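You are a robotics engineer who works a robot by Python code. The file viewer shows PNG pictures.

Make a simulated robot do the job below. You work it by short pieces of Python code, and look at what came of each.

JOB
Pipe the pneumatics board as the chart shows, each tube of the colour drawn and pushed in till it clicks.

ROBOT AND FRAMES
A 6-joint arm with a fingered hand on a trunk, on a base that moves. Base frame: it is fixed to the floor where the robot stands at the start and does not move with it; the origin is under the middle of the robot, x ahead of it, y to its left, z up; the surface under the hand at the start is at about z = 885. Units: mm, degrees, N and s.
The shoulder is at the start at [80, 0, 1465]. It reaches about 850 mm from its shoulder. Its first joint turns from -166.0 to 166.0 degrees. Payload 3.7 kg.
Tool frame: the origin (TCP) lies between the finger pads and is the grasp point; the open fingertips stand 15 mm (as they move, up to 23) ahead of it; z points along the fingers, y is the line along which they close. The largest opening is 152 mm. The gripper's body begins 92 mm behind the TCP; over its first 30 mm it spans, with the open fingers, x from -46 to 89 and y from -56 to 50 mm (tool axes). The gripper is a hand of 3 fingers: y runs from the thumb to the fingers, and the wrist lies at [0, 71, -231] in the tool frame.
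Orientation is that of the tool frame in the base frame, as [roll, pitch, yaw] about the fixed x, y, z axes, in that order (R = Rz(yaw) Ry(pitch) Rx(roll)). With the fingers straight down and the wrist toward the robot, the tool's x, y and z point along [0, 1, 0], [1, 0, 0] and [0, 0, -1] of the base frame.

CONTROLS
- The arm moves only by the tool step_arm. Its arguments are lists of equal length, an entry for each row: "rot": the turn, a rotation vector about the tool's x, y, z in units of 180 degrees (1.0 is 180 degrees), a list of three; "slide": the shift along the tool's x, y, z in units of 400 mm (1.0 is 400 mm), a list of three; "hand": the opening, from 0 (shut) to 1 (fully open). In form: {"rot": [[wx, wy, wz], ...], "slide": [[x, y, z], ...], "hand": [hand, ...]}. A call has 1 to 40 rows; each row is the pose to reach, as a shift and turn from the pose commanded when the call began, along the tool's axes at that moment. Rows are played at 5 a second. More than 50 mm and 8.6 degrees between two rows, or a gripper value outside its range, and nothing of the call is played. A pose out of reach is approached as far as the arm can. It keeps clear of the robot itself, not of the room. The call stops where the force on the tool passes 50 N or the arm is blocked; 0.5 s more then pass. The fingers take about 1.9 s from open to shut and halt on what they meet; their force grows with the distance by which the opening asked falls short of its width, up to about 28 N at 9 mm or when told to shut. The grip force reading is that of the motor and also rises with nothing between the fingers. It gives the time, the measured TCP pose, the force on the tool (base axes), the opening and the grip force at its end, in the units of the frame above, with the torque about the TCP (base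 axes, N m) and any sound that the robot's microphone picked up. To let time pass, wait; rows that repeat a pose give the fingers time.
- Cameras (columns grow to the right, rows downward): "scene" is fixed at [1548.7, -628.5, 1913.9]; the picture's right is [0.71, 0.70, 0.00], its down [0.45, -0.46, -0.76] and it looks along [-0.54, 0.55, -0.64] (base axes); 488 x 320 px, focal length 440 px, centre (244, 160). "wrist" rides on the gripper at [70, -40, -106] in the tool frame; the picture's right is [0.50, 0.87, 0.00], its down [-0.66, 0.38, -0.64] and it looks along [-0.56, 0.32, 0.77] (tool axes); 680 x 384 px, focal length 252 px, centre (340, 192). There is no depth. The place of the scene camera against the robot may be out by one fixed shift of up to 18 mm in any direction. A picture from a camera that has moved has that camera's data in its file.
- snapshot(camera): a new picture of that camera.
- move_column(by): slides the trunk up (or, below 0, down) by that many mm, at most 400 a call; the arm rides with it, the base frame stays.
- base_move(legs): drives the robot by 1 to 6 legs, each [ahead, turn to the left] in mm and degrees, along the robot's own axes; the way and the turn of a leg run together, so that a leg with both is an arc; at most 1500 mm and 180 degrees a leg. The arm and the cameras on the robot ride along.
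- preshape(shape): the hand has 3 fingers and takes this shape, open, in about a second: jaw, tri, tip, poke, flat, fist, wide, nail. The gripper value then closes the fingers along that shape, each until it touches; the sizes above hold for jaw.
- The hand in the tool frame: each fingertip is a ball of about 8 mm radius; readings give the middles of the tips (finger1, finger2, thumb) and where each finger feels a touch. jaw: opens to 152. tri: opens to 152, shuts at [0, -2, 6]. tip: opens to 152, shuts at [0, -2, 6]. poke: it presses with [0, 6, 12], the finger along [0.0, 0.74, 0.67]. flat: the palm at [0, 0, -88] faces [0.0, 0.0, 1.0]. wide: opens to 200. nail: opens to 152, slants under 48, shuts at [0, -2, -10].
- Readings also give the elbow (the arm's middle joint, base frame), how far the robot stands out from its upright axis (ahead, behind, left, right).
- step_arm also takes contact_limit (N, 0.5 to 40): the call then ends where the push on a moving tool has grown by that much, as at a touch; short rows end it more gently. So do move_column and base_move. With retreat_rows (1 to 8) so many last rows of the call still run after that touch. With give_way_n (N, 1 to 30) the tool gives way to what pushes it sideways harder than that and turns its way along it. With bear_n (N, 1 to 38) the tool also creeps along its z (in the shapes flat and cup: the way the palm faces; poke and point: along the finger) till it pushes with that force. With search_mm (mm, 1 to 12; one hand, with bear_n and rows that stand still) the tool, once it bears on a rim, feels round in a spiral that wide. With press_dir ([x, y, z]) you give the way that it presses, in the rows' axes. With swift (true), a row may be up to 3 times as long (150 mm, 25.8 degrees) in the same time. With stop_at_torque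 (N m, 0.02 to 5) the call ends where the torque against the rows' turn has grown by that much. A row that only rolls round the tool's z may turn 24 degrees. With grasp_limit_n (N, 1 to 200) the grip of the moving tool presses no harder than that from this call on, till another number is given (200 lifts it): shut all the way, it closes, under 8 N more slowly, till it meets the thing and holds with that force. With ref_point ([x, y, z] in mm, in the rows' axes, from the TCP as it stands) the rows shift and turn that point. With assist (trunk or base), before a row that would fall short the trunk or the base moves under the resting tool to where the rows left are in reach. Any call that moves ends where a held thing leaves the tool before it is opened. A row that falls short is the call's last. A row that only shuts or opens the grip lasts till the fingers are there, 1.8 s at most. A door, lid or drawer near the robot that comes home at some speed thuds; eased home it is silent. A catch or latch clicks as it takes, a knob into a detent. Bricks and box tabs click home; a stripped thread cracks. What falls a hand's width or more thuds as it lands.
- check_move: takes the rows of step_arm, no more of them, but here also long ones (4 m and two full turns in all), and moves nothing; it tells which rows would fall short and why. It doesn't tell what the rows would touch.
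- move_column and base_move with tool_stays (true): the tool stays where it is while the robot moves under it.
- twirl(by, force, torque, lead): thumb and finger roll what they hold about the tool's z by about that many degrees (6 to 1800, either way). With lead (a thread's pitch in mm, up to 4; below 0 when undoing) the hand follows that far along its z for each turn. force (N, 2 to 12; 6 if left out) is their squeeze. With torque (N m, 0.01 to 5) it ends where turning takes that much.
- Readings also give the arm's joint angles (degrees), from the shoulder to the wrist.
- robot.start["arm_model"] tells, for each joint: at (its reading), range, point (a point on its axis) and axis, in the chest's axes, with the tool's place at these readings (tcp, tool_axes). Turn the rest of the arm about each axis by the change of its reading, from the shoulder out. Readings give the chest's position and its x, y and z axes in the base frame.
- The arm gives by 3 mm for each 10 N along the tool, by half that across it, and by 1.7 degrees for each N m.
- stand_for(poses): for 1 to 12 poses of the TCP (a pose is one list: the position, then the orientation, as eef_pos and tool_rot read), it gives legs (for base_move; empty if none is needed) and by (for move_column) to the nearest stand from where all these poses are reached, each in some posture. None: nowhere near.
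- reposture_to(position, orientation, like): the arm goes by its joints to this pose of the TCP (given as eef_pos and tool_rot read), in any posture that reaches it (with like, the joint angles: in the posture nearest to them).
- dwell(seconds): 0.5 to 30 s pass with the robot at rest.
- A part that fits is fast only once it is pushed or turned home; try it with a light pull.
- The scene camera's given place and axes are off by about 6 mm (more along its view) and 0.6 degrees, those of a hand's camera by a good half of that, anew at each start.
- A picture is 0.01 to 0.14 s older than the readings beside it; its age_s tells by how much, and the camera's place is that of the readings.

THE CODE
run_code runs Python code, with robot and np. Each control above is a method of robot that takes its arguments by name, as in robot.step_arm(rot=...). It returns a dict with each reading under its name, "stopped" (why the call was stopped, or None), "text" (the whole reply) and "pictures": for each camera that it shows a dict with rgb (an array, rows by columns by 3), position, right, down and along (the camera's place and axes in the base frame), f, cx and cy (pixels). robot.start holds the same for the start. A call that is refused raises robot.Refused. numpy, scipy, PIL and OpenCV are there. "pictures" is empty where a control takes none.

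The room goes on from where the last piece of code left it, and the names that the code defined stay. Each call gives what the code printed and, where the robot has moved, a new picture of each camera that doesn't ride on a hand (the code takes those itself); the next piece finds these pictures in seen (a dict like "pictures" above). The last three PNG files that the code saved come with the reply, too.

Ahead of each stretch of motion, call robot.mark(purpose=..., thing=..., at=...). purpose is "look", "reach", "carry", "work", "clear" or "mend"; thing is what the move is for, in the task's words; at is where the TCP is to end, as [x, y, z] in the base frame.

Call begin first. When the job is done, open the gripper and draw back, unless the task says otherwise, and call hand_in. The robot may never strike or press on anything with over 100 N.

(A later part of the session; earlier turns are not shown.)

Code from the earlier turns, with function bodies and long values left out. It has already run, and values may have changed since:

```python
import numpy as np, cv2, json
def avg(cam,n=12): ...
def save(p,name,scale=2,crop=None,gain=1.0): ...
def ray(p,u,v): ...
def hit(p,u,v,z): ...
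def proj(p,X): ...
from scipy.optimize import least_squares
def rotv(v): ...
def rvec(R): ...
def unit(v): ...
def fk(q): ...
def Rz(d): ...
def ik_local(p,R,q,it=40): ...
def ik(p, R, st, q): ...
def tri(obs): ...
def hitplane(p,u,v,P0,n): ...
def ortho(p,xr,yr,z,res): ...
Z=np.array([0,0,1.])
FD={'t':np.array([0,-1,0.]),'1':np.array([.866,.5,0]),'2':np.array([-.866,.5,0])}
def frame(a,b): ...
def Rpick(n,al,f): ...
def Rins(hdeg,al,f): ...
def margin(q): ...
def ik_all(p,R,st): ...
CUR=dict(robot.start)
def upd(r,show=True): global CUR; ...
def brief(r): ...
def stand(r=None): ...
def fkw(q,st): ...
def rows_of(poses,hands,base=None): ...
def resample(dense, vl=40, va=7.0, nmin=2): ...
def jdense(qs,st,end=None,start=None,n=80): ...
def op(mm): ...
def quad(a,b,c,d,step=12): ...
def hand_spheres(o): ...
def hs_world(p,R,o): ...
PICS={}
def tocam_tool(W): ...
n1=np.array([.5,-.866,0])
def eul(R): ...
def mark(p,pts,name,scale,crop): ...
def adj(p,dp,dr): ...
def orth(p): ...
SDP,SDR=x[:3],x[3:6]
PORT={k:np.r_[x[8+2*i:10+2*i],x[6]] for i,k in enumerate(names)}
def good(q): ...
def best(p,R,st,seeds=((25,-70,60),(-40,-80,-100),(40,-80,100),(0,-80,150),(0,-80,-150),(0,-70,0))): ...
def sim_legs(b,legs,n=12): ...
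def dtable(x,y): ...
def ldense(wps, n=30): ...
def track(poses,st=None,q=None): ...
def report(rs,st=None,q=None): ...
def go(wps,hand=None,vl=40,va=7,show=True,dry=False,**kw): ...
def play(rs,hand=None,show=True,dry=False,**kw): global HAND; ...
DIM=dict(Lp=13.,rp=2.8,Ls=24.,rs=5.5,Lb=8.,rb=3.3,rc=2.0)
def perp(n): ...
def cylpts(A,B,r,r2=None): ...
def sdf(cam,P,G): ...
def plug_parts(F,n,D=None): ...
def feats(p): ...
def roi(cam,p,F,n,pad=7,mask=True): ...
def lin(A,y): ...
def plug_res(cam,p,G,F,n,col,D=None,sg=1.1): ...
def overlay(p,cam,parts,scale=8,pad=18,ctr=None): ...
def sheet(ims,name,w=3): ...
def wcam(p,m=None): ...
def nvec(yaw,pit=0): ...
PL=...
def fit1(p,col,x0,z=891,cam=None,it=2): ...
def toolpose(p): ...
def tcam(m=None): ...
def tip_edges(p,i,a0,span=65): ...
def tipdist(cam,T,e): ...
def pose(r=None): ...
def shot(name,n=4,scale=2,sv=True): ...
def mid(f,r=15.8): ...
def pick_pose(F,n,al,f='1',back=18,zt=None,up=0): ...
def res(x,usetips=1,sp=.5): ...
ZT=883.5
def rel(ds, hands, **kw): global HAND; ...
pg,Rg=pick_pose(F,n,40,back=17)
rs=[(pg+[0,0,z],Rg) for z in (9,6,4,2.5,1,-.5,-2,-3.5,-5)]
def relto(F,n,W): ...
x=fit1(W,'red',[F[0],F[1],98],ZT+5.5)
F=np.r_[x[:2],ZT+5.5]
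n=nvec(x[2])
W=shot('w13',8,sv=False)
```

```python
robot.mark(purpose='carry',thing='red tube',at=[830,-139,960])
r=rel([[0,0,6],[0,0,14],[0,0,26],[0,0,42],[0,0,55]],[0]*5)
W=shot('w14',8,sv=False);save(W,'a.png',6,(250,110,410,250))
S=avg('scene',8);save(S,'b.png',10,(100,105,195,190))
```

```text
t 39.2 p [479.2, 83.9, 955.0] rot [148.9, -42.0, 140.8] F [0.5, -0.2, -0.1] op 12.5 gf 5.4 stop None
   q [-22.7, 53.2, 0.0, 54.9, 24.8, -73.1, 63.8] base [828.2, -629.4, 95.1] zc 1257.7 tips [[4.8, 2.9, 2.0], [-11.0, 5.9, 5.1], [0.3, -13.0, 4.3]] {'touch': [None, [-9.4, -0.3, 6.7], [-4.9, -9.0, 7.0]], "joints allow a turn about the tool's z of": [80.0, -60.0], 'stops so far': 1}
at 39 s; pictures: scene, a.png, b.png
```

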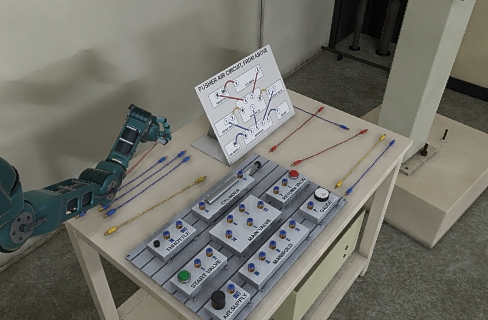

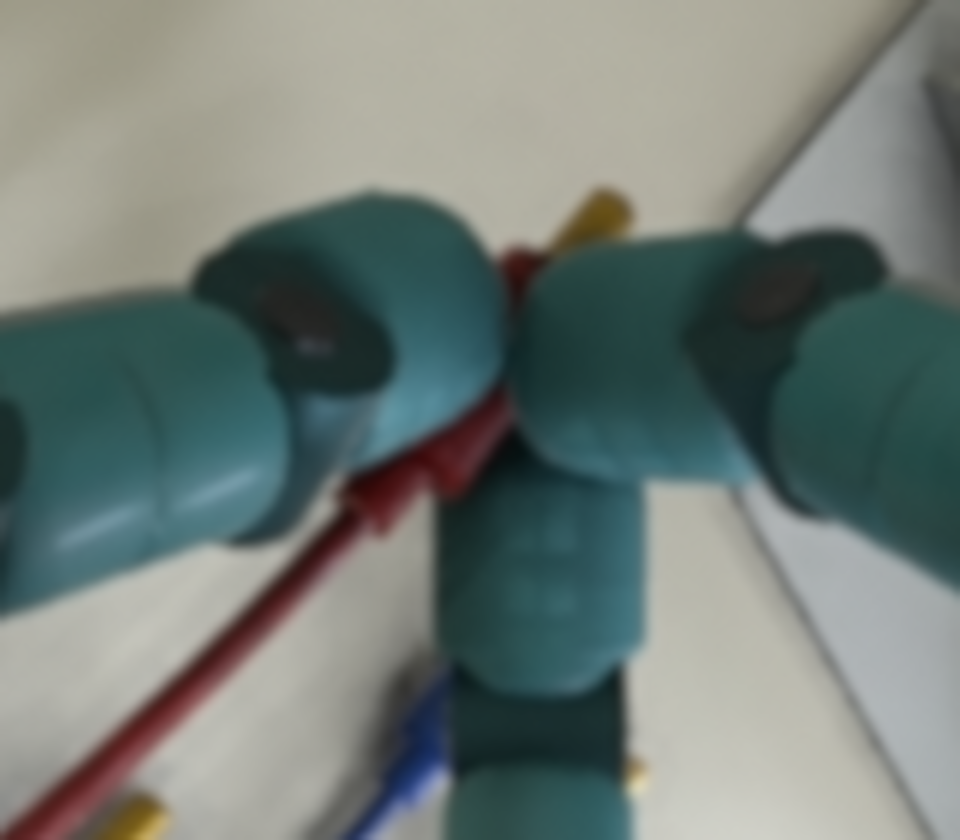

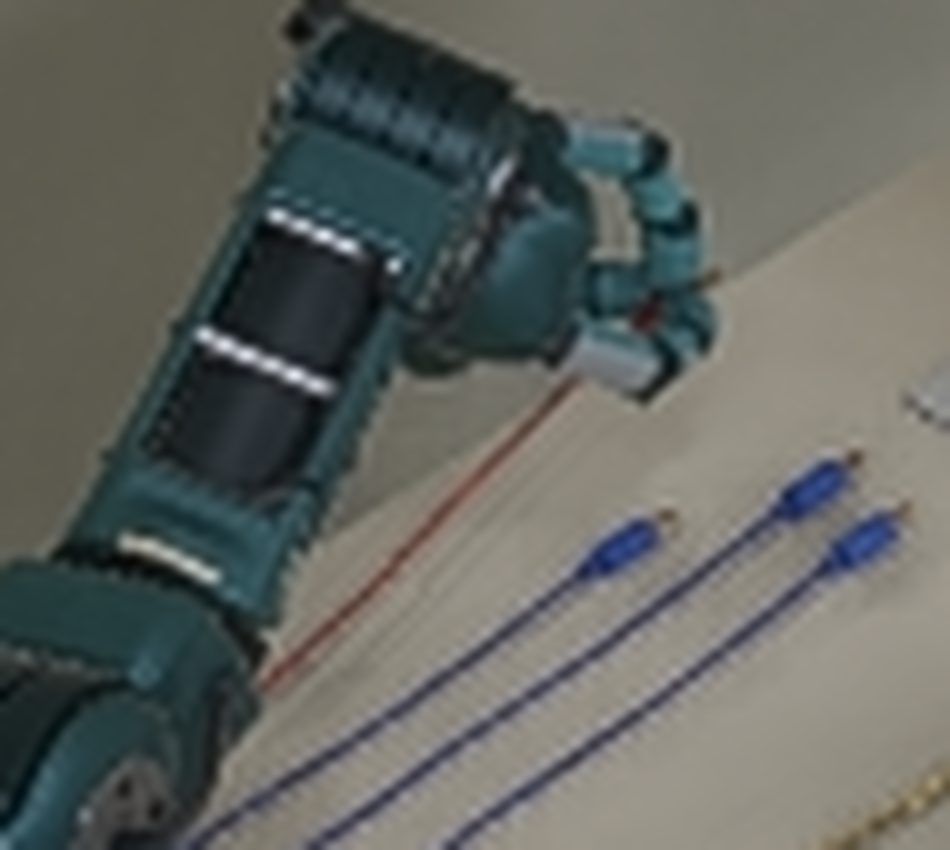

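```python
def hand_plug(x,f='1'):
    # x: lateral, offset toward top finger, front face ahead of pinch, alpha, yaw
    d=FD[f];e=np.cross(Z,d);al,yw=np.radians(x[3:5])
    n0=np.cos(al)*Z+np.sin(al)*d;u=-np.sin(al)*Z+np.cos(al)*d;n=n0*np.cos(yw)+e*np.sin(yw)
    return -6.5*d+5*Z+e*x[0]+u*x[1]+n*x[2],n
def inhand(W,col,x0=None,f='1',show=True,prior=None,sig=(.6,3,10,15,2.5)):
    cam=tcam();T=np.array(W['r']['fingertips']);e=np.cross(Z,FD[f]);side=[i for i in range(3) if i!={'1':0,'2':1,'t':2}[f]]
    pr=np.array([T[side].mean(0)@e,-2.5,17,40,0.]) if prior is None else np.array(prior,float)
    x=pr.copy() if x0 is None else np.array(x0,float)
    for sg,pad in ((3,12),(1.2,6),(1.1,6)):
        G=roi(cam,W,*hand_plug(x,f),pad)
        so=least_squares(lambda x:np.r_[plug_res(cam,W,G,*hand_plug(x,f),col,sg=sg)/.25,(x-pr)/sig],x,x_scale=[1,1,1,3,3],diff_step=None);x=so.x
    Fh,nh=hand_plug(x,f);print('in hand',x.round(1),'sd',np.sqrt(np.diag(np.linalg.inv(so.jac.T@so.jac))).round(1),'tip',(Fh+nh*DIM['Lp']).round(1))
    if show: sheet([overlay(W,cam,plug_parts(Fh,nh))],'a.png')
    return x
xh=inhand(W,'red')
S=avg('scene',12);SCn=adj(S,SDP,SDR)
Fh,nh=hand_plug(xh);sheet([overlay(W,tcam(),plug_parts(Fh,nh)),overlay(S,SCn,plug_parts(W['tp']+W['tR']@Fh,W['tR']@nh),pad=4)],'a.png')
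save(W,'b.png',2)
```

```text
in hand [ 0.8 -7.  20.4 33.8  4.7] sd [0.5 0.8 0.5 0.9 0.6] tip [ 3.6  6.1 36.6]
at 39 s; pictures: a.png, b.png
```

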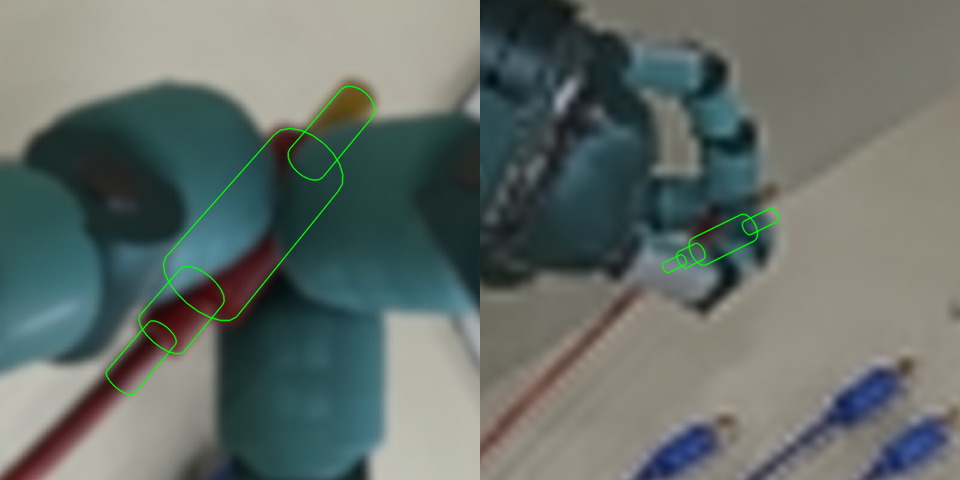

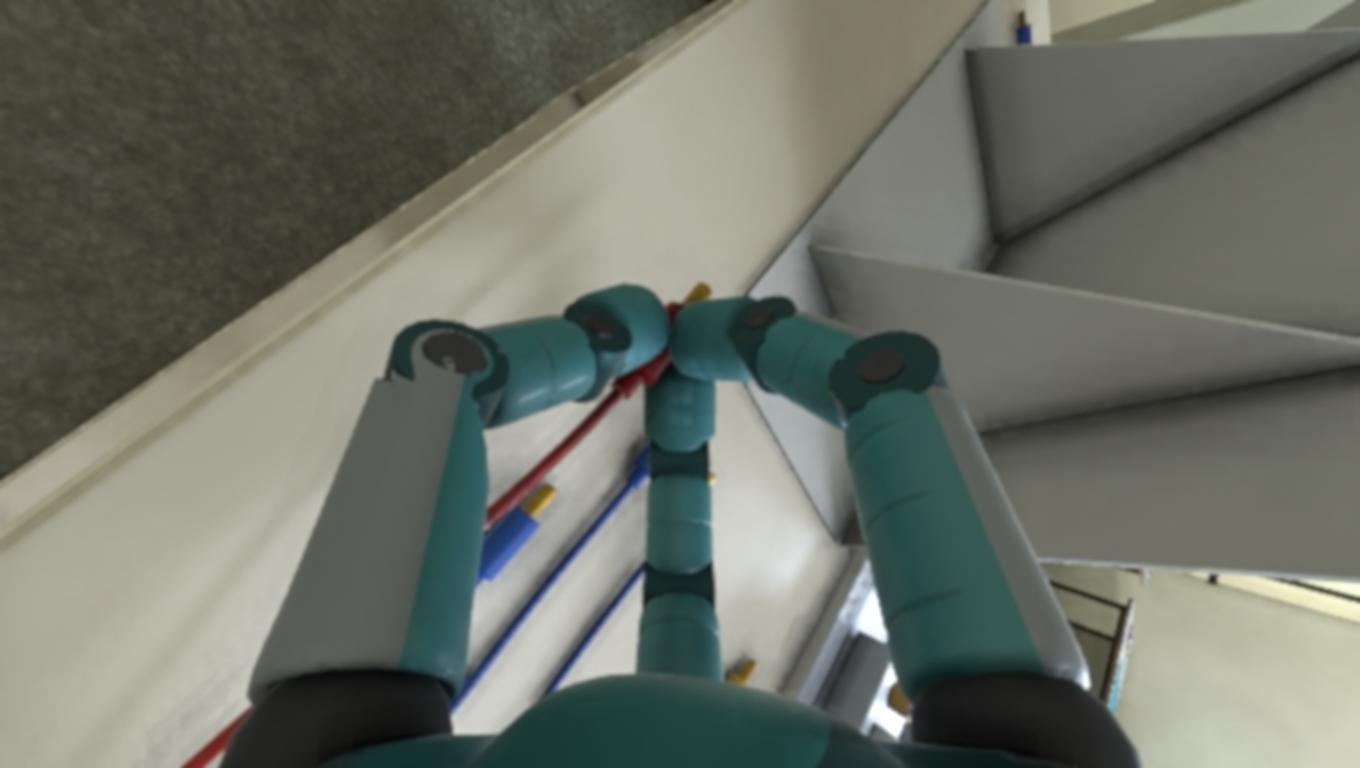

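```python
sets=[('B1','w6'),('B1','w7'),('B1','w8'),('R1','w8'),('B2','w8'),('B3','w8'),('R1','w5'),('B1','w5'),('R1','w12')]
keys=['Lp','rp','Ls','rs','Lb','rb']
for k,v in sets:
    p=PICS[v];cam=wcam(p);col=PL[k][0];x=fit1(p,col,PL[k][1],889);G=roi(cam,p,np.r_[x[:2],889],nvec(x[2]),6)
    so=least_squares(lambda y:plug_res(cam,p,G,np.r_[y[:2],889],nvec(y[2]),col,dict(zip(keys,y[3:9]),rc=2.),sg=y[9]),np.r_[x,[DIM[q] for q in keys],1.1])
    print(k,v,so.x.round(2))
```

```text
B1 w6 [520.97  38.16  95.51  11.91   2.27  23.86   5.46   7.35   2.98   1.56]
B1 w7 [519.43  38.8   95.8   12.04   2.28  23.54   5.65   7.29   3.04   1.58]
B1 w8 [521.55  40.33  95.97  12.17   2.3   23.64   5.68   7.17   3.09   1.59]
R1 w8 [478.3   98.96  95.77  11.66   1.96  23.3    5.8    7.31   3.14   2.32]
B2 w8 [543.51 110.15  95.66  11.47   1.93  23.13   5.57   7.35   3.11   1.8 ]
B3 w8 [579.07 103.28  95.86  11.56   1.71  22.97   5.27   7.53   2.6    1.65]
R1 w5 [477.99  98.27  96.03  11.6    2.37  23.7    5.53   7.28   2.88   1.5 ]
B1 w5 [521.33  39.9   95.7   11.82   2.51  24.26   5.62   7.05   3.07   1.44]
R1 w12 [476.15 100.69  98.4   11.73   2.04  22.99   5.93   7.04   3.38   2.23]
at 39 s; pictures: none, as the robot has not moved
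```

```python
DIM=dict(Lp=12.,rp=2.4,Ls=23.8,rs=5.55,Lb=7.2,rb=3.0,rc=2.0)
def fit1(p,col,x0,z=None,cam=None,it=2):
    z=ZT+5.5 if z is None else z
    cam=cam or wcam(p);x=np.array(x0,float)
    for sg,pad in ((3,12),(1.55,7))[-it:]:
        G=roi(cam,p,np.r_[x[:2],z],nvec(x[2]),pad)
        x=least_squares(lambda x:plug_res(cam,p,G,np.r_[x[:2],z],nvec(x[2]),col,sg=sg),x,x_scale=[1,1,3],method='lm').x
    return x
def inhand(W,col,x0=None,f='1',show=True,prior=None,sig=(.6,1.2,10,15,2.5)):
    cam=tcam();T=np.array(W['r']['fingertips']);e=np.cross(Z,FD[f]);side=[i for i in range(3) if i!={'1':0,'2':1,'t':2}[f]]
    pr=np.array([T[side].mean(0)@e,-2.5,17,40,0.]) if prior is None else np.array(prior,float)
    x=pr.copy() if x0 is None else np.array(x0,float)
    for sg,pad in ((3,12),(1.55,7),(1.55,7)):
        G=roi(cam,W,*hand_plug(x,f),pad)
        so=least_squares(lambda x:np.r_[plug_res(cam,W,G,*hand_plug(x,f),col,sg=sg)/.25,(x-pr)/sig],x,x_scale=[1,1,1,3,3]);x=so.x
    Fh,nh=hand_plug(x,f);print('in hand',x.round(1),'sd',np.sqrt(np.diag(np.linalg.inv(so.jac.T@so.jac))).round(1),'tip',(Fh+nh*DIM['Lp']).round(1))
    if show: sheet([overlay(W,cam,plug_parts(Fh,nh))],'a.png')
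    return x
xh=inhand(W,'red');inhand(W,'red',sig=(10,10,10,15,10))
r=rel([[0,-1,5],[0,-4,15],[0,-8,28],[0,-11,38],[0,-12,42]],[0]*5,grasp_limit_n=22)
W=shot('w15',8,sv=False);xh=inhand(W,'red',xh)
S=avg('scene',8);save(S,'b.png',7,(70,95,215,215))
```

```text
in hand [-0.1 -5.5 18.5 36.5  2.8] sd [0.4 0.7 0.4 1.  0.7] tip [ 5.5  4.8 32.8]
in hand [  6.4 -15.9  21.   46.   -3.4] sd [1.3 2.2 0.5 2.7 1.7] tip [ 3.1  6.8 39.3]
t 40.4 p [477.2, 72.9, 997.2] rot [148.9, -42.0, 140.8] F [-0.3, 0.1, 0.1] op 11.4 gf 9.5 stop None
   q [-23.4, 53.5, 0.0, 63.8, 23.6, -81.3, 68.2] base [828.2, -629.4, 95.1] zc 1257.7 tips [[2.5, 1.2, 1.0], [-10.2, 6.1, 5.4], [-0.2, -12.1, 5.8]] {'touch': [None, [-7.9, 0.8, 5.7], [-3.1, -7.4, 5.8]], "joints allow a turn about the tool's z of": [90.0, -260.0], 'stops so far': 1}
in hand [-0.4 -5.2 17.2 40.5  0.1] sd [0.4 0.7 0.4 1.  0.7] tip [ 7.5  3.9 30.6]
at 40 s; pictures: scene, a.png, b.png
```

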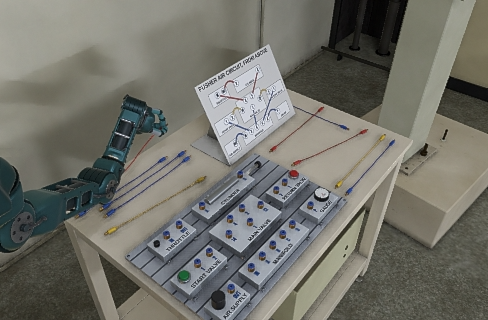

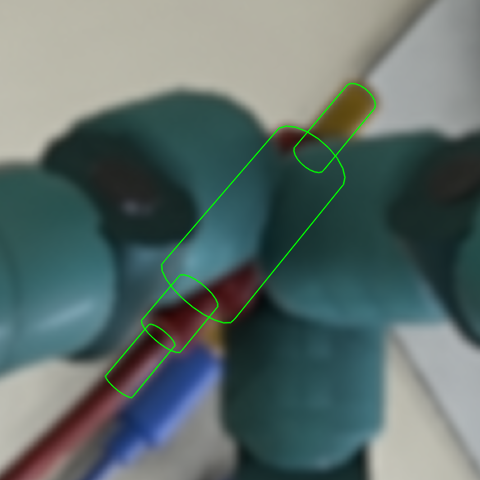

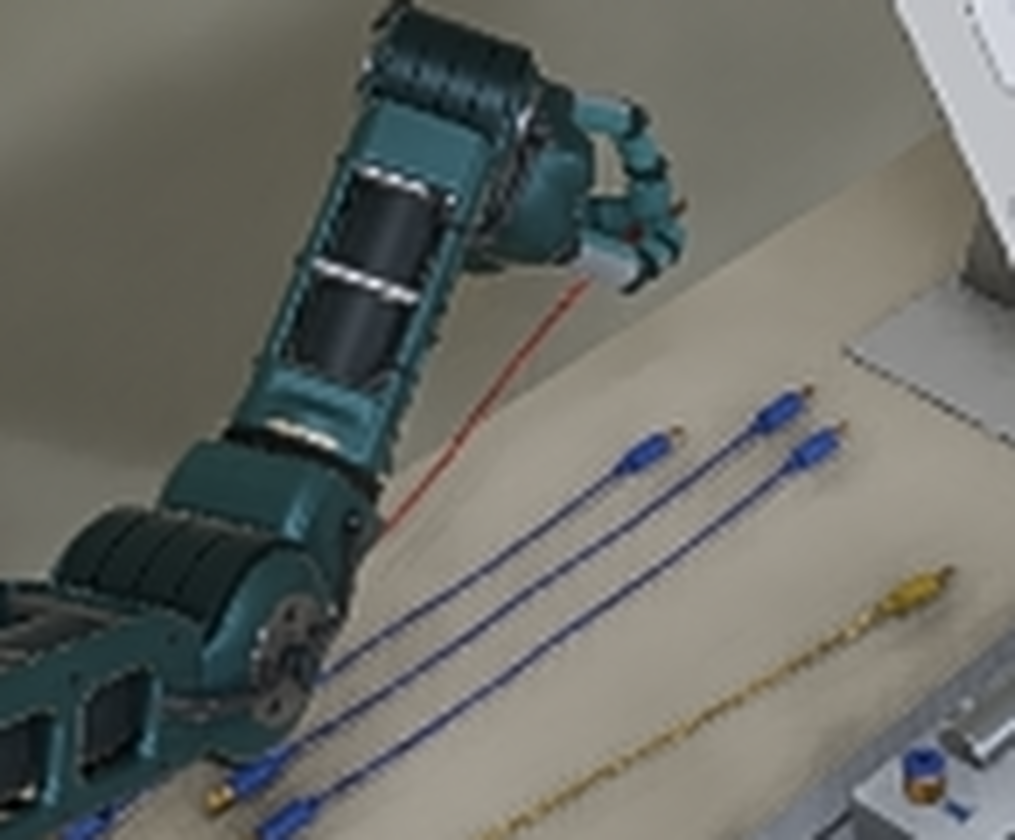

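```python
def ins_pose(tip,xh,hdeg,f='1',nw=(0,0,-1)):
    Fh,nh=hand_plug(xh,f);h=Rz(hdeg)@[1,0,0]
    R=frame(np.array(nw,float),h)@frame(nh,Z).T
    return np.array(tip,float)-R@(Fh+nh*DIM['Lp']),R
st=stand()
for zc in (1340,1380,1420):
  for h in (160,180,200):
    p1,R1=ins_pose(PORT['thIN'],xh,h);q=best(p1,R1,st[:3]+(zc,))
    p2,R2=ins_pose([740,-170,1130],xh,h);q2=best(p2,R2,st[:3]+(zc,))
    print(zc,h,None if q is None else q.round(),None if q2 is None else q2.round())
```

```text
1340 160 None None
1340 180 [ 39.  15.   0. 106.  70. -99. 157.] [  24.   34.    0.  127.   66. -105. -161.]
1340 200 None None
1380 160 [ 41.   1.   0. 115.  61. -82. 160.] [  22.   21.    0.  141.   46. -100. -157.]
1380 180 [ 39.  13.   0. 100.  69. -96. 150.] None
1380 200 [  35.   23.    0.   84.   72. -108.  139.] None
1420 160 [ 41.  -0.   0. 108.  62. -78. 152.] [  22.   14.    0.  138.   45.  -93. -164.]
1420 180 [ 39.  11.   0.  93.  68. -93. 142.] None
1420 200 [  35.   22.    0.   77.   70. -106.  131.] None
at 40 s; pictures: none, as the robot has not moved
```

```python
r=upd(robot.move_column(by=145))
W=shot('w16',8);xh=inhand(W,'red',xh,show=False)
S=avg('scene',8);save(S,'b.png',6,(50,60,230,240))
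st=stand();q0=np.array(CUR['joint angles'])
p1,R1=ins_pose(PORT['thIN']+[0,0,45],xh,185);q1=best(p1,R1,st);print(q1)
D,Q=jdense([q0,q1],st,end=(p1,R1));rs=resample(D)
Fh,nh=hand_plug(xh)
for p,R in rs: print(p.round(),(R@nh).round(2),R[:,2].round(2))
report(rs)
```

```text
t 42.3 p [477.6, 74.0, 1100.2] rot [148.9, -42.0, 140.8] F [-0.1, -0.9, -0.2] op 0.9 gf 1.1 stop the held thing left the tool; the commanded pose is now the measured one
   q [-23.4, 54.0, 0.0, 64.3, 23.5, -82.1, 68.5] base [828.2, -629.4, 95.1] zc 1354.7 tips [[8.0, 4.1, 6.4], [-7.6, 4.6, 6.5], [0.2, -9.5, 5.4]] {'heard': 'thud', 'stops so far': 1}
in hand [-0.3 -2.4 18.4 40.4 -0. ] sd [ 0.6  1.2  4.  11.4  2.5] tip [10.   5.4 29.8]
[  38.09223091   19.30751418    0.          107.04542816   72.46963769
 -103.68648913  161.26889577]
[ 492.   75. 1094.] [-0.11  0.99 -0.02] [-0.1   0.74 -0.66]
[ 522.   76. 1081.] [-0.03  1.   -0.09] [-0.07  0.7  -0.71]
[ 551.   74. 1069.] [ 0.04  0.99 -0.16] [-0.06  0.66 -0.75]
[ 580.   70. 1058.] [ 0.11  0.97 -0.23] [-0.04  0.61 -0.79]
[ 607.   64. 1047.] [ 0.17  0.94 -0.3 ] [-0.04  0.55 -0.83]
[ 633.   56. 1038.] [ 0.22  0.9  -0.37] [-0.04  0.5  -0.87]
[ 658.   46. 1029.] [ 0.27  0.85 -0.45] [-0.06  0.44 -0.9 ]
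[ 682.   34. 1021.] [ 0.3   0.8  -0.52] [-0.08  0.39 -0.92]
[ 705.   20. 1014.] [ 0.33  0.74 -0.59] [-0.1   0.33 -0.94]
[ 726.    5. 1009.] [ 0.34  0.67 -0.66] [-0.14  0.27 -0.95]
[ 746.  -12. 1004.] [ 0.35  0.6  -0.72] [-0.18  0.22 -0.96]
[ 764.  -30. 1001.] [ 0.34  0.52 -0.78] [-0.22  0.17 -0.96]
[780. -49. 999.] [ 0.32  0.45 -0.84] [-0.28  0.12 -0.95]
[796. -70. 999.] [ 0.29  0.37 -0.88] [-0.33  0.08 -0.94]
[ 809.  -92. 1000.] [ 0.25  0.29 -0.92] [-0.39  0.04 -0.92]
[ 821. -114. 1002.] [ 0.2   0.21 -0.96] [-0.45  0.01 -0.89]
[ 831. -138. 1006.] [ 0.14  0.14 -0.98] [-0.52 -0.02 -0.86]
[ 839. -162. 1011.] [ 0.07  0.07 -0.99] [-0.58 -0.04 -0.81]
[ 844. -180. 1016.] [ 0.02  0.02 -1.  ] [-0.63 -0.05 -0.78]
[ 846. -187. 1018.] [ 0.  0. -1.] [-0.65 -0.06 -0.76]
rows 20 err 0.0 margin 11.0 J4min 64.0 |J6|min 82.0 dq 6 elbow z 1044 chart 74 qend [  38.   19.    0.  107.   72. -104.  161.]
at 42 s; pictures: scene, w16.png, b.png
```

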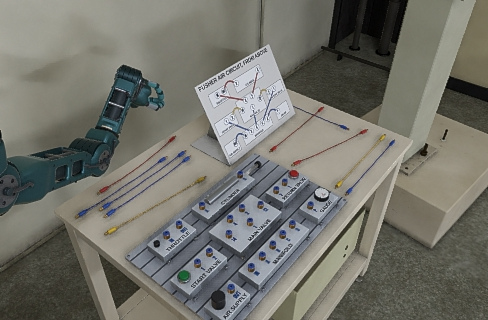

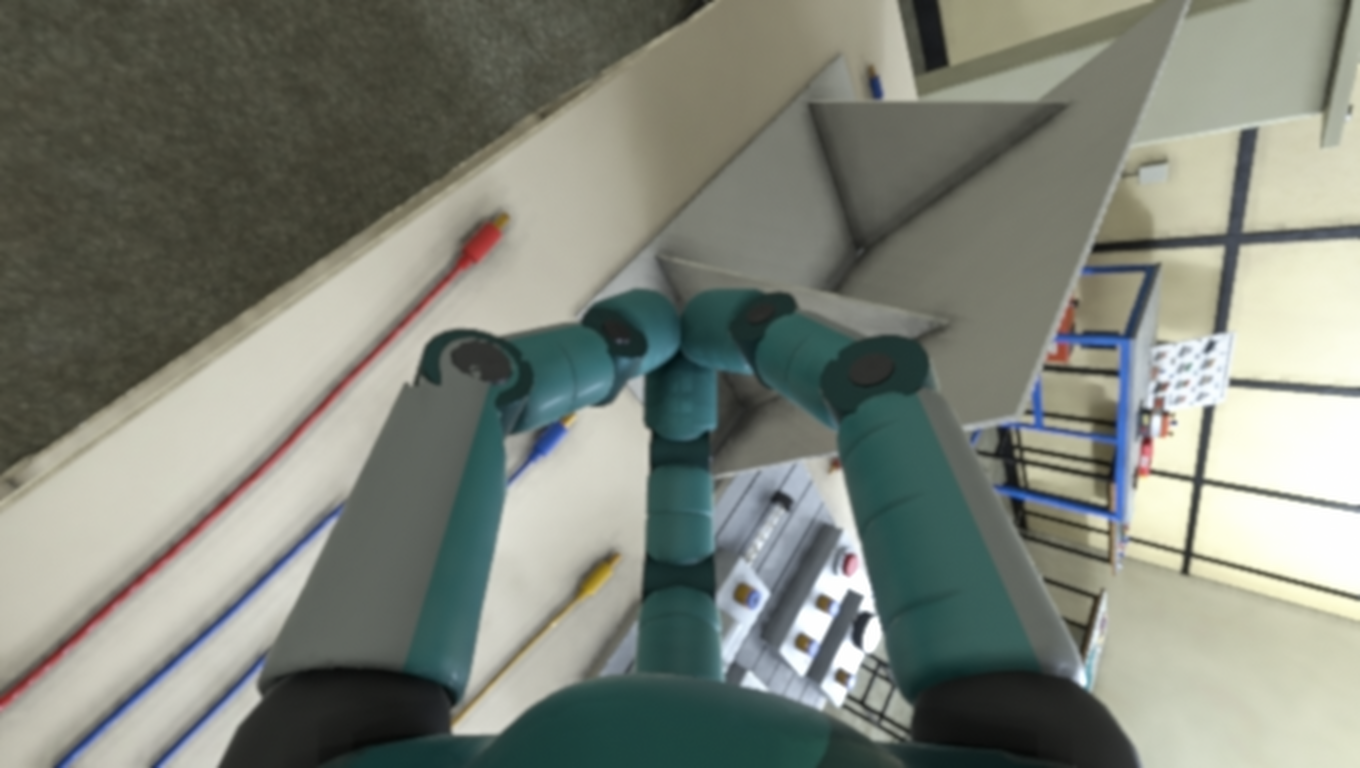

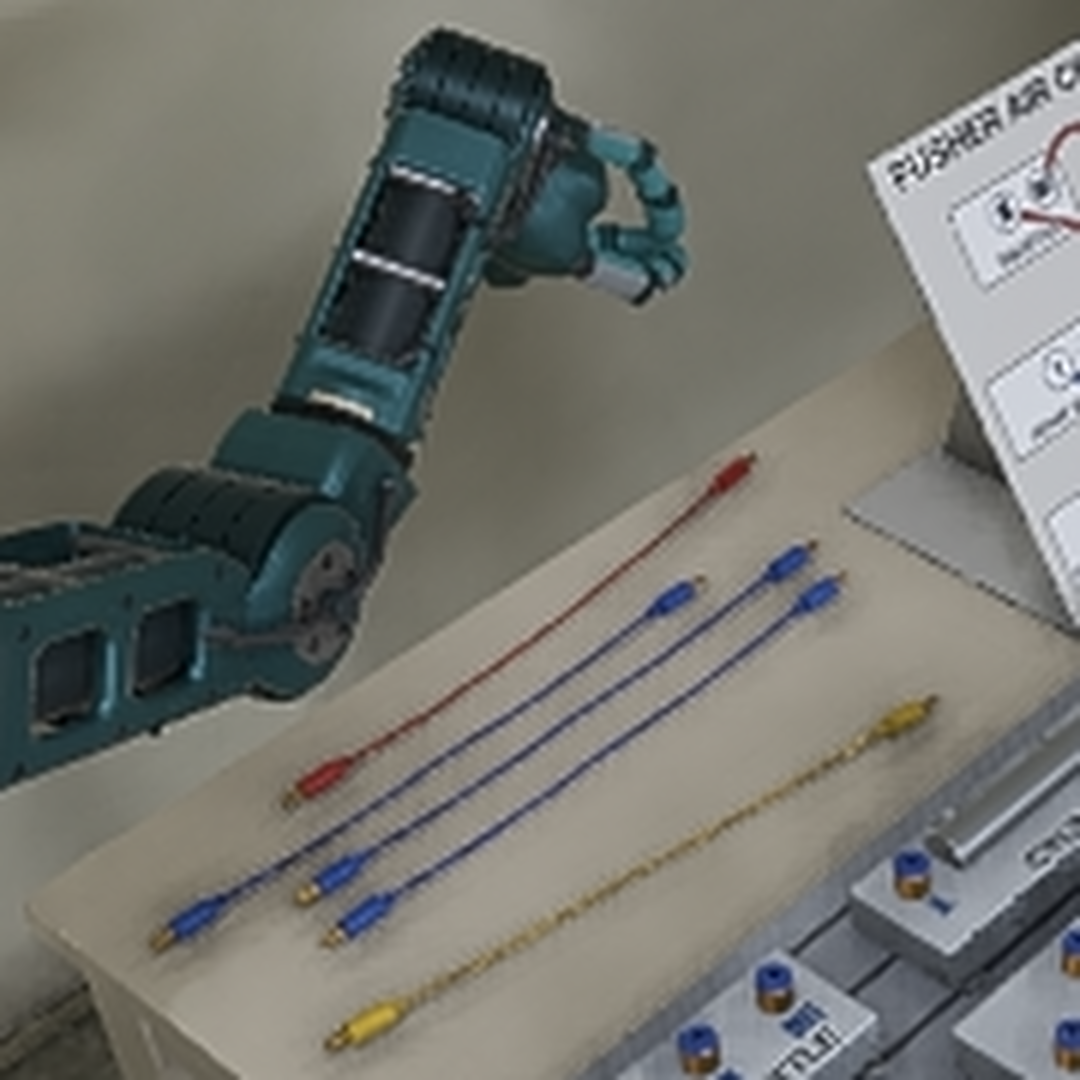

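```python
W=PICS['w16'];F0=hit(W,492/2,226/2,889);x=fit1(W,'red',[F0[0],F0[1],100]);print(x)
F=np.r_[x[:2],ZT+5.5];n=nvec(x[2])
robot.mark(purpose='mend',thing='red tube',at=(F+[0,-10,20]).tolist())
r=upd(robot.preshape(shape='nail'));print(r['text'])
r=upd(robot.move_column(by=-90))
pg,Rg=pick_pose(F,n,62,back=12)
r=go([(pg+[0,0,55],Rg)],op(30),vl=25)
W=shot('w17',8);S=avg('scene',8);save(S,'b.png',12,(130,95,200,160))
```

```text
[448.32047426 137.78065165 103.95220115]
t 43.2 p [477.5, 71.9, 1101.5] rot [148.9, -42.0, 140.8] F [-0.5, 0.1, 0.0] op 142.8 gf 0.0 stop None
   q [-23.4, 53.9, 0.0, 64.1, 23.5, -82.0, 68.5] base [828.2, -629.4, 95.1] zc 1356.2 tips [[70.1, 40.2, 7.8], [-70.2, 39.7, 7.7], [0.0, -81.9, 6.9]] {'stops so far': 1}
clock: 43.2
eef_pos: [477.5, 71.9, 1101.5]
tool_rot: [148.9, -42.0, 140.8]
ft_force: [-0.5, 0.1, 0.0]
moment: [0.05, -0.02, -0.01]
opening: 142.8
gripper_force: 0.0
shape: nail
fingertips: [[70.1, 40.2, 7.8], [-70.2, 39.7, 7.7], [0.0, -81.9, 6.9]]
joint angles: [-23.4, 53.9, 0.0, 64.1, 23.5, -82.0, 68.5]
elbow: [678.2, -286.6, 1183.3]
trunk travel left (down, up): [-716.0, 124.0]
robot x, y, heading: [828.2, -629.4, 95.1]
stands out: [799.0, 268.0, 380.0, 304.0]
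chest position: [826.8, -629.1, 1356.2]
chest axes: [[-0.087, 0.9962, 0.0002], [-0.9962, -0.087, 0.0], [0.0, -0.0002, 1.0]]
stops so far: 1
t 44.9 p [478.0, 73.2, 1011.5] rot [148.8, -42.0, 140.9] F [0.4, -0.2, 0.1] op 151.8 gf 0.1 stop None
   q [-23.4, 54.0, 0.0, 64.1, 23.5, -82.0, 68.5] base [828.2, -629.4, 95.1] zc 1266.2 tips [[73.2, 42.4, 6.6], [-71.6, 42.9, 7.2], [0.5, -83.5, 5.5]] {'stops so far': 1}
rows 5 err 87.4 margin 0.0 J4min 2.0 |J6|min 66.0 dq 41 elbow z 1117 chart 58 qend [-20.  81.   0.   2.  29. -72.  58.]
Traceback (most recent call last):
  File "code38", line 8, in <module>
    r=go([(pg+[0,0,55],Rg)],op(30),vl=25)
  File "code18", line 26, in go
    return play(rs,hand,show,dry,**kw)
  File "code18", line 32, in play
    assert ok,'path not ok'
           ^^
AssertionError: path not ok
at 45 s; pictures: scene
```

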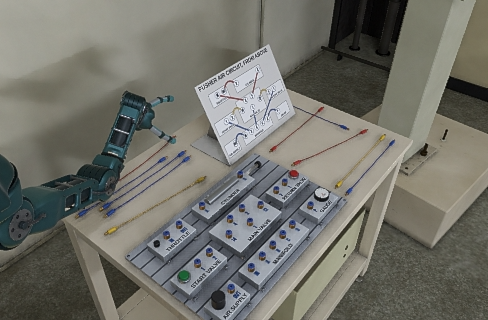

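```python
F=np.array([696.5,68,889.]);n=nvec(86)
pg,Rg=pick_pose(F,n,62,back=12)
robot.mark(purpose='reach',thing='yellow tube',at=pg.tolist())
r=go([(pg+[0,-5,45],Rg)],op(30),vl=35)
W=shot('w17',8);S=avg('scene',8);save(S,'b.png',12,(165,140,235,200))
```

```text
rows 9 err 0.0 margin 11.0 J4min 65.0 |J6|min 84.0 dq 4 elbow z 1070 chart 88 qend [  -2.   49.    0.   69.   33. -104.   75.]
t 47.2 p [698.5, 54.5, 944.7] rot [165.0, -23.9, 119.4] F [0.6, -0.2, -0.3] op 30.1 gf 0.0 stop None
   q [-2.3, 49.2, 0.0, 69.7, 33.0, -103.8, 75.1] base [828.2, -629.4, 95.1] zc 1266.3 tips [[19.7, 11.8, -9.6], [-19.0, 11.8, -10.4], [-0.8, -26.3, -10.1]] {"joints allow a turn about the tool's z of": [90.0, -30.0], 'stops so far': 1}
at 47 s; pictures: scene, w17.png, b.png
```

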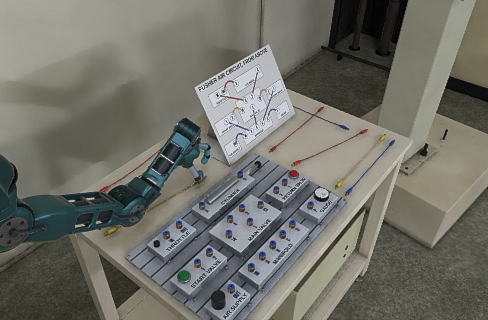

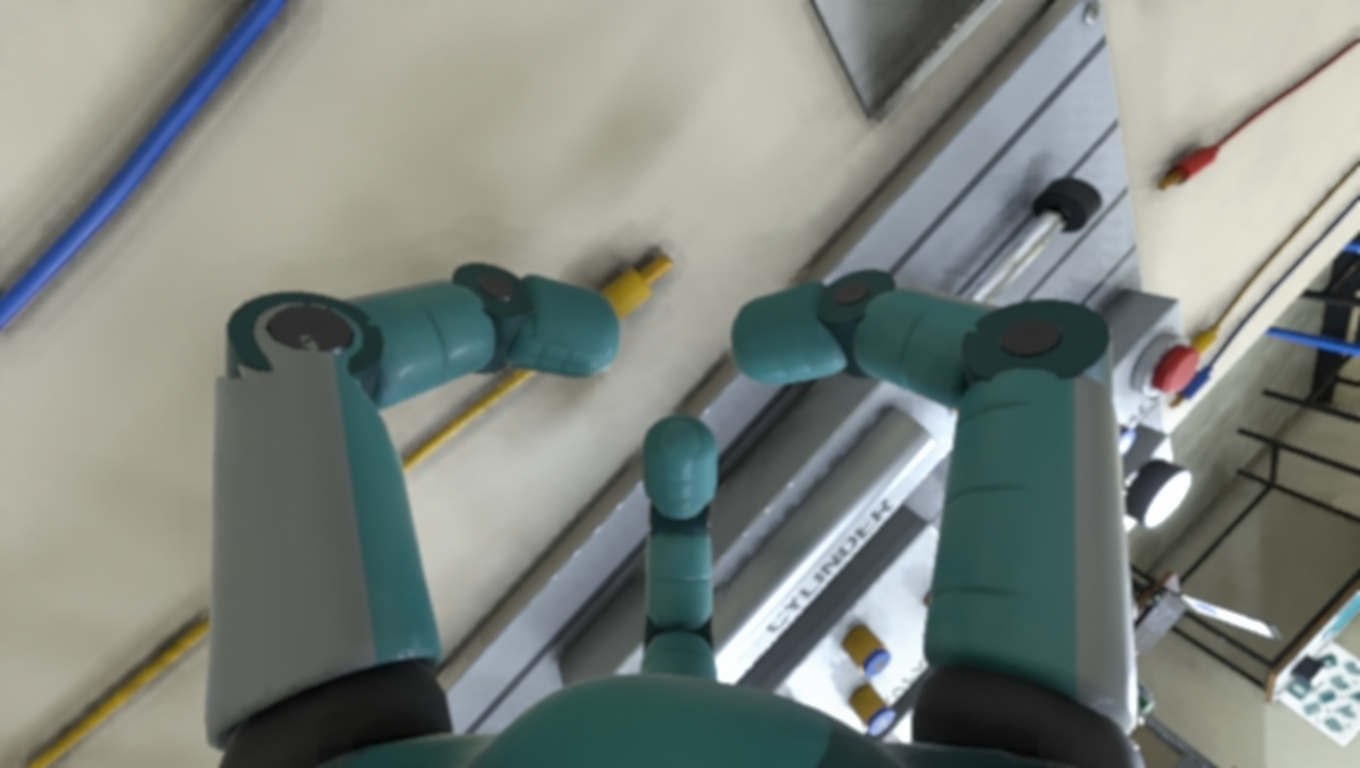

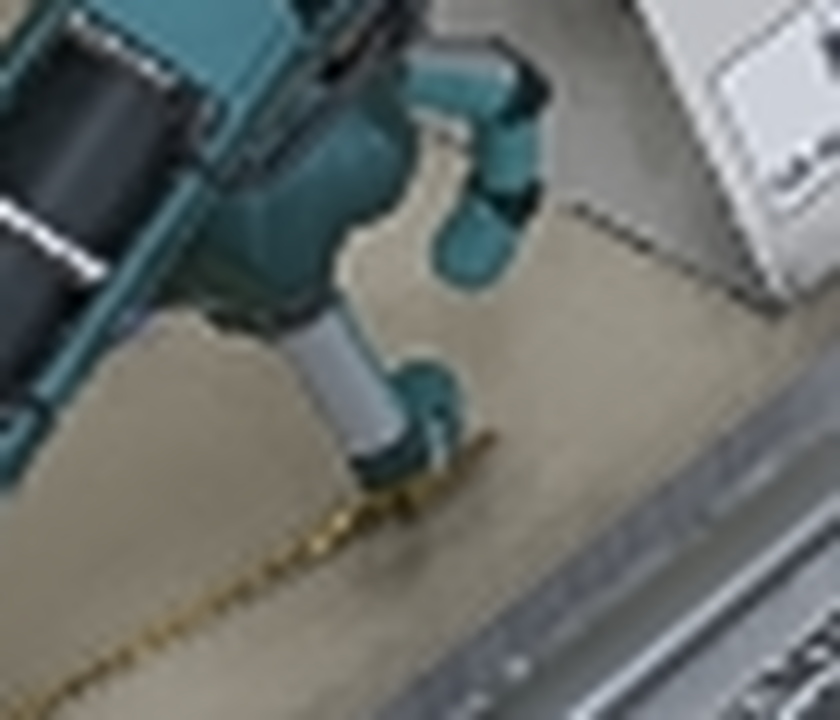

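```python
CT=tcam()
def fj(pix_t,pix_1):
    for n_,(u,v) in pix_t.items(): print('thumb',n_,hitplane(CT,u/2,v/2,[8.5,0,0],np.array([1,0,0.])).round(1)[1:])
    for n_,(u,v) in pix_1.items():
        X=hitplane(CT,u/2,v/2,8.5*n1,n1);print('f1',n_,round(X@FD['1'],1),round(X[2],1))
fj(dict(pip=(310,328),dip=(495,287)),dict(pip=(1030,338),dip=(852,293)))
print('jaw 28');fj(dict(pip=(410,340),dip=(567,312)),dict(pip=(935,350),dip=(815,288)))
print('jaw 1');fj(dict(pip=(480,359),dip=(615,330)),dict(pip=(873,368),dip=(762,313)))
W=PICS['w17'];save(W,'a.png',6,(200,110,460,290))
x=fit1(W,'yel',[F[0],F[1],86]);print(x)
```

```text
thumb pip [-66.7 -46.4]
thumb dip [-48.1 -17.4]
f1 pip 63.8 -45.2
f1 dip 44.9 -15.5
jaw 28
thumb pip [-55.1 -40.9]
thumb dip [-33.3 -14.5]
f1 pip 52.1 -40.2
f1 dip 38.6 -7.8
jaw 1
thumb pip [-44.5 -38.8]
thumb dip [-22.2 -12.9]
f1 pip 42.3 -38.9
f1 dip 25.9 -8.1
[696.34057657  67.4075108   86.19160439]
at 47 s; pictures: a.png
```

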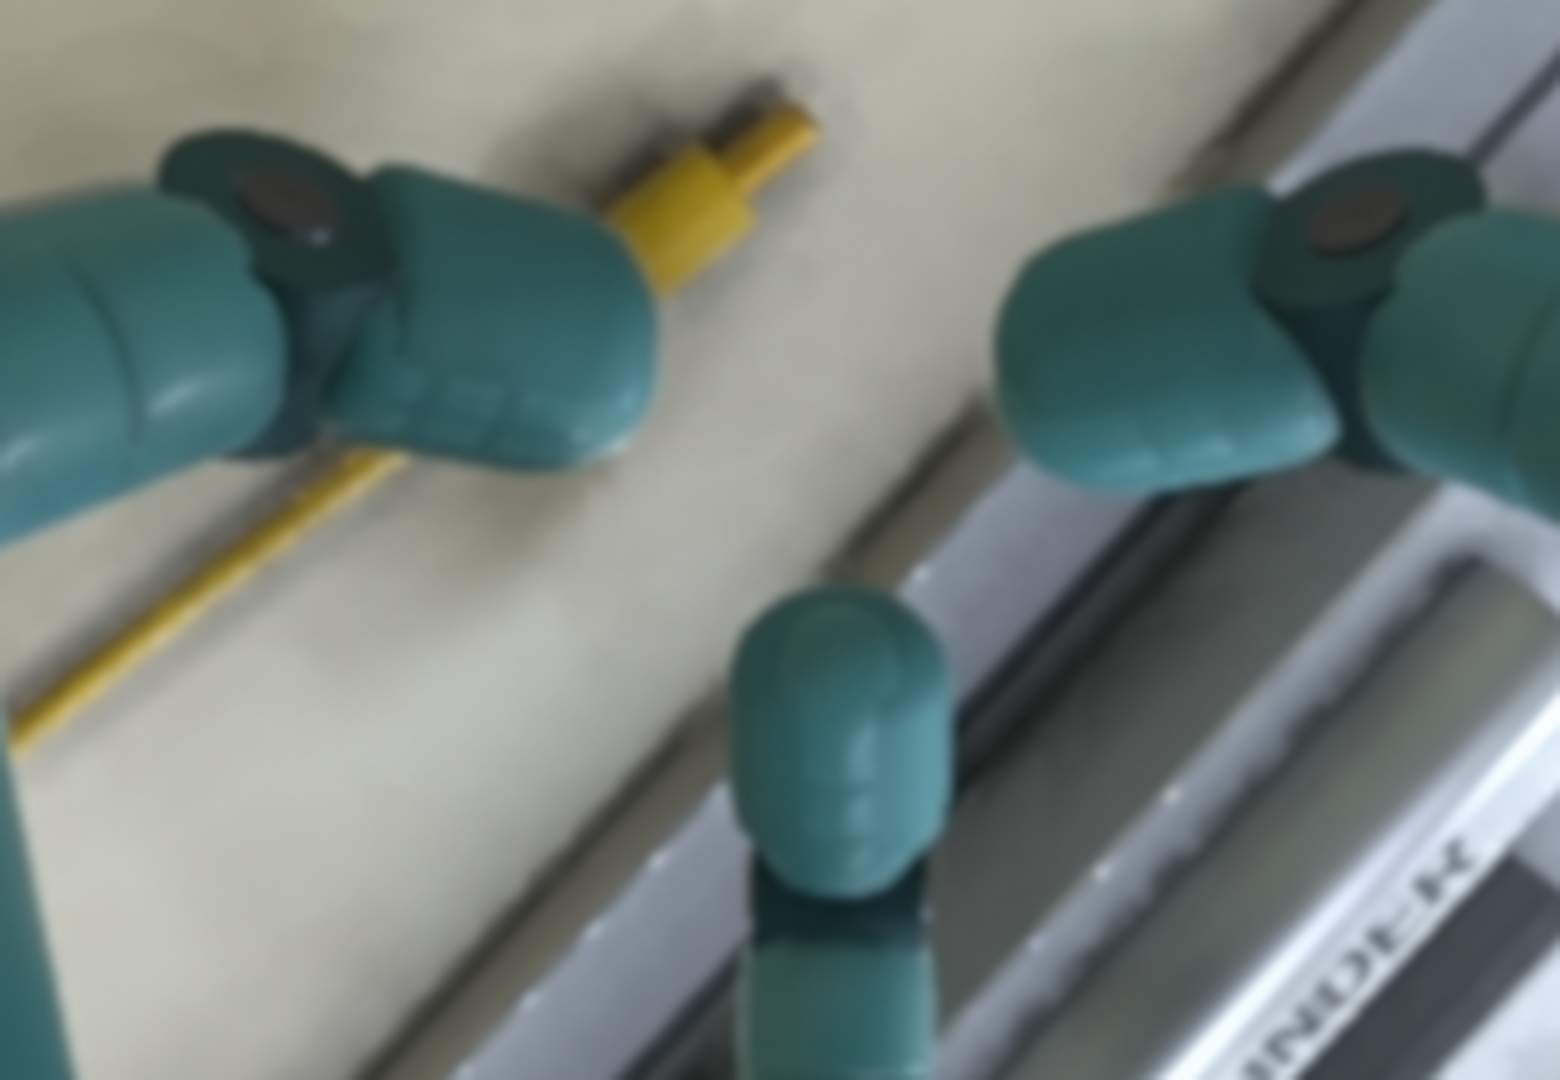

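```python
def npick(F,n,al,f='1',back=18,h=10.5,rs_=(14.,16.),zt=None):
    # nail-shape pick: side tips' midpoint over the axis, h above the table
    side=[k for k in '12t' if k!=f];T=[FD[k]*(rs_[1] if k=='t' else rs_[0])-10*Z for k in side]
    R=Rpick(n,al,f);P=np.array(F,float)-n*back;P[2]=(ZT if zt is None else zt)+h
    return P-R@np.mean(T,0),R
F=np.r_[x[:2],ZT+5.5];n=nvec(x[2])
pg,Rg=npick(F,n,48)
r=go([(pg+[0,0,17],Rg)],op(22),vl=20,va=5)
W=shot('w18',8)
x=fit1(W,'yel',x);print(x);F=np.r_[x[:2],ZT+5.5];n=nvec(x[2]);relto(F,n,W)
sheet([overlay(W,wcam(W),plug_parts(F,n))],'a.png')
```

```text
rows 5 err 0.0 margin 13.0 J4min 71.0 |J6|min 91.0 dq 4 elbow z 1017 chart 91 qend [ -3.  37.   0.  79.  29. -91.  67.]
t 48.7 p [695.4, 61.2, 908.6] rot [156.2, -35.6, 123.9] F [-0.6, 0.0, 0.2] op 21.0 gf 0.0 stop None
   q [-3.3, 37.4, 0.0, 79.5, 29.5, -90.7, 66.6] base [828.2, -629.4, 95.1] zc 1266.3 tips [[15.9, 8.7, -9.2], [-17.2, 9.4, -10.1], [-0.3, -18.3, -10.1]] {"joints allow a turn about the tool's z of": [90.0, -250.0], 'stops so far': 1}
[698.24796441  67.56813377  87.58623145]
tips (along,left,up) [[0.6, 2.1, 39.9], [-21.4, -14.5, 21.6], [-20.1, 18.0, 22.3]]
at 49 s; pictures: scene, w18.png, a.png
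```

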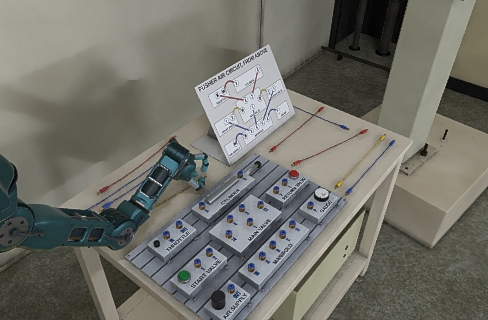

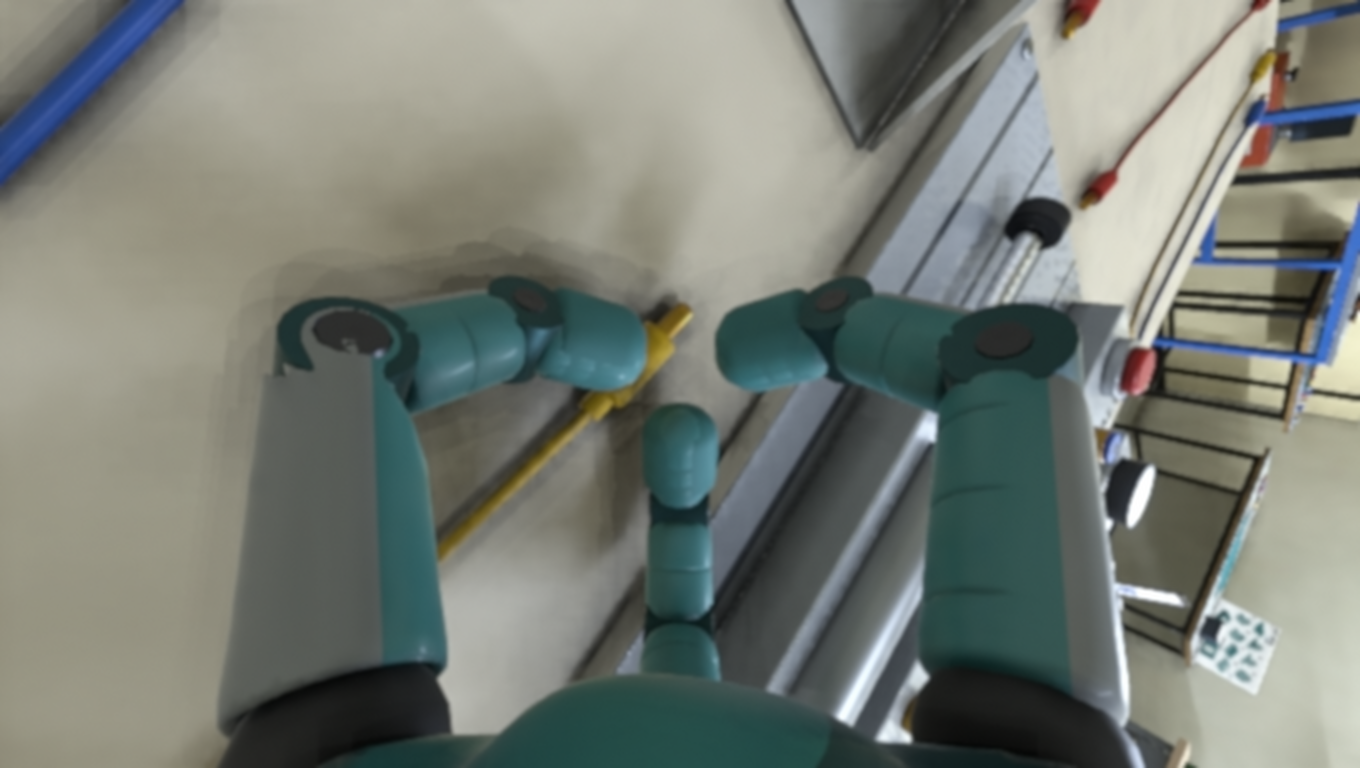

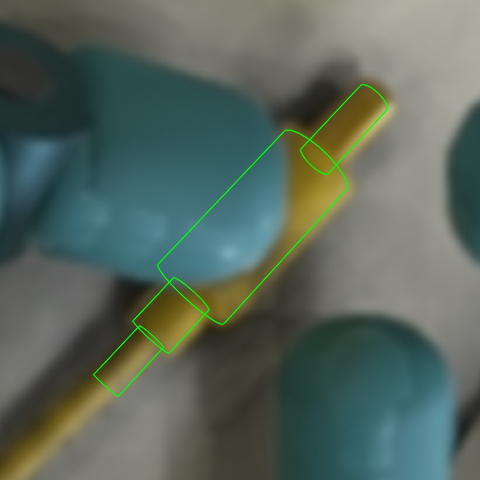

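```python
pg,Rg=npick(F,n,48,rs_=(14,14),back=18)
rs=[(pg+[0,0,z],Rg) for z in (11,7,4,2,0,-2,-4,-6)]
r=play(rs,contact_limit=6)
W=shot('w19',8,sv=False)
x=fit1(W,'yel',x);print(x,W['tp'],pg);F=np.r_[x[:2],ZT+5.5];n=nvec(x[2]);relto(F,n,W)
sheet([overlay(W,wcam(W),plug_parts(F,n))],'a.png')
```

```text
rows 8 err 0.0 margin 25.0 J4min 76.0 |J6|min 88.0 dq 1 elbow z 1012 chart 91 qend [ -3.  36.   0.  76.  30. -88.  63.]
t 50.5 p [697.3, 62.2, 896.8] rot [155.6, -35.2, 125.6] F [-0.4, -0.1, 0.7] op 21.9 gf 0.1 stop stopped in row 6: the force on the tool changed by as much as was asked; the commanded pose now lies on the row's line, as far along as the tool got
   q [-3.1, 37.0, 0.0, 77.5, 29.6, -89.6, 64.0] base [828.2, -629.4, 95.1] zc 1266.2 tips [[15.9, 8.7, -9.2], [-15.9, 8.7, -10.2], [-0.5, -19.9, -9.9]] {'touch': [None, [-41.0, 17.2, -9.0], [-5.3, -45.9, -9.9]], "joints allow a turn about the tool's z of": [90.0, -250.0], 'stops so far': 1, 'stopped in row 6': "the force on the tool changed by as much as was asked; the commanded pose now lies on the row's line, as far along as the tool got"}
[696.69215432  66.46743814  87.11771932] [697.43280454  61.30014342 894.81184614] [697.99077219  61.46675749 891.25236294]
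tips (along,left,up) [[2.2, -0.4, 24.8], [-18.8, -16.6, 7.2], [-19.6, 15.9, 6.2]]
touch [None, [-30.9, -36.7, -5.3], [-32.5, 35.8, -5.4]]
at 50 s; pictures: scene, a.png
```

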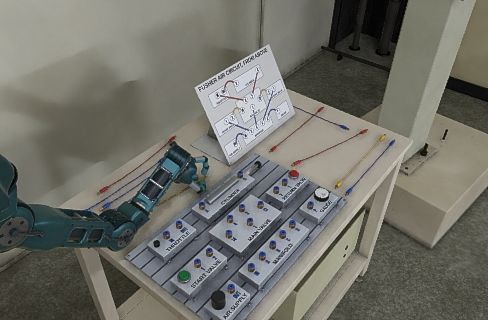

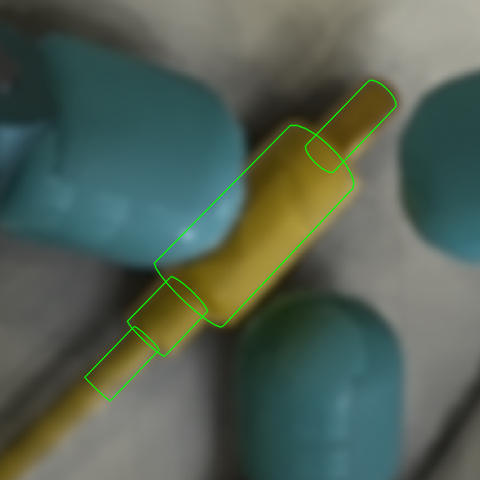

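```python
r=rel([[0,0,-1.5],[0,0,-3.5],[0,0,-3.5],[0,0,-3.5]],[op(14),0,0,0],grasp_limit_n=6)
W=shot('w20',8,sv=False);save(W,'a.png',6,(250,110,410,250));relto(F,n,W);print(W['tp'])
```

```text
t 51.4 p [697.8, 63.0, 895.2] rot [155.8, -35.4, 125.5] F [-1.0, -0.8, 4.5] op 15.7 gf 6.2 stop None
   q [-3.0, 36.9, 0.0, 77.1, 29.8, -89.1, 63.7] base [828.2, -629.4, 95.1] zc 1267.1 tips [[8.8, 4.9, -13.0], [-12.3, 7.5, -11.9], [-0.3, -15.4, -10.6]] {'mean force': [-0.94, -0.64, 4.84], 'touch': [None, [-10.1, -0.1, -4.4], [-5.7, -10.6, -2.8]], "joints allow a turn about the tool's z of": [90.0, -250.0], 'stops so far': 1}
tips (along,left,up) [[-6.5, 0.1, 21.6], [-18.3, -12.8, 9.5], [-18.4, 13.1, 7.8]]
touch [None, [-14.8, -5.1, 2.6], [-14.9, 6.2, 0.5]]
[696.46593636  61.13017128 894.23918155]
at 52 s; pictures: scene, a.png
```

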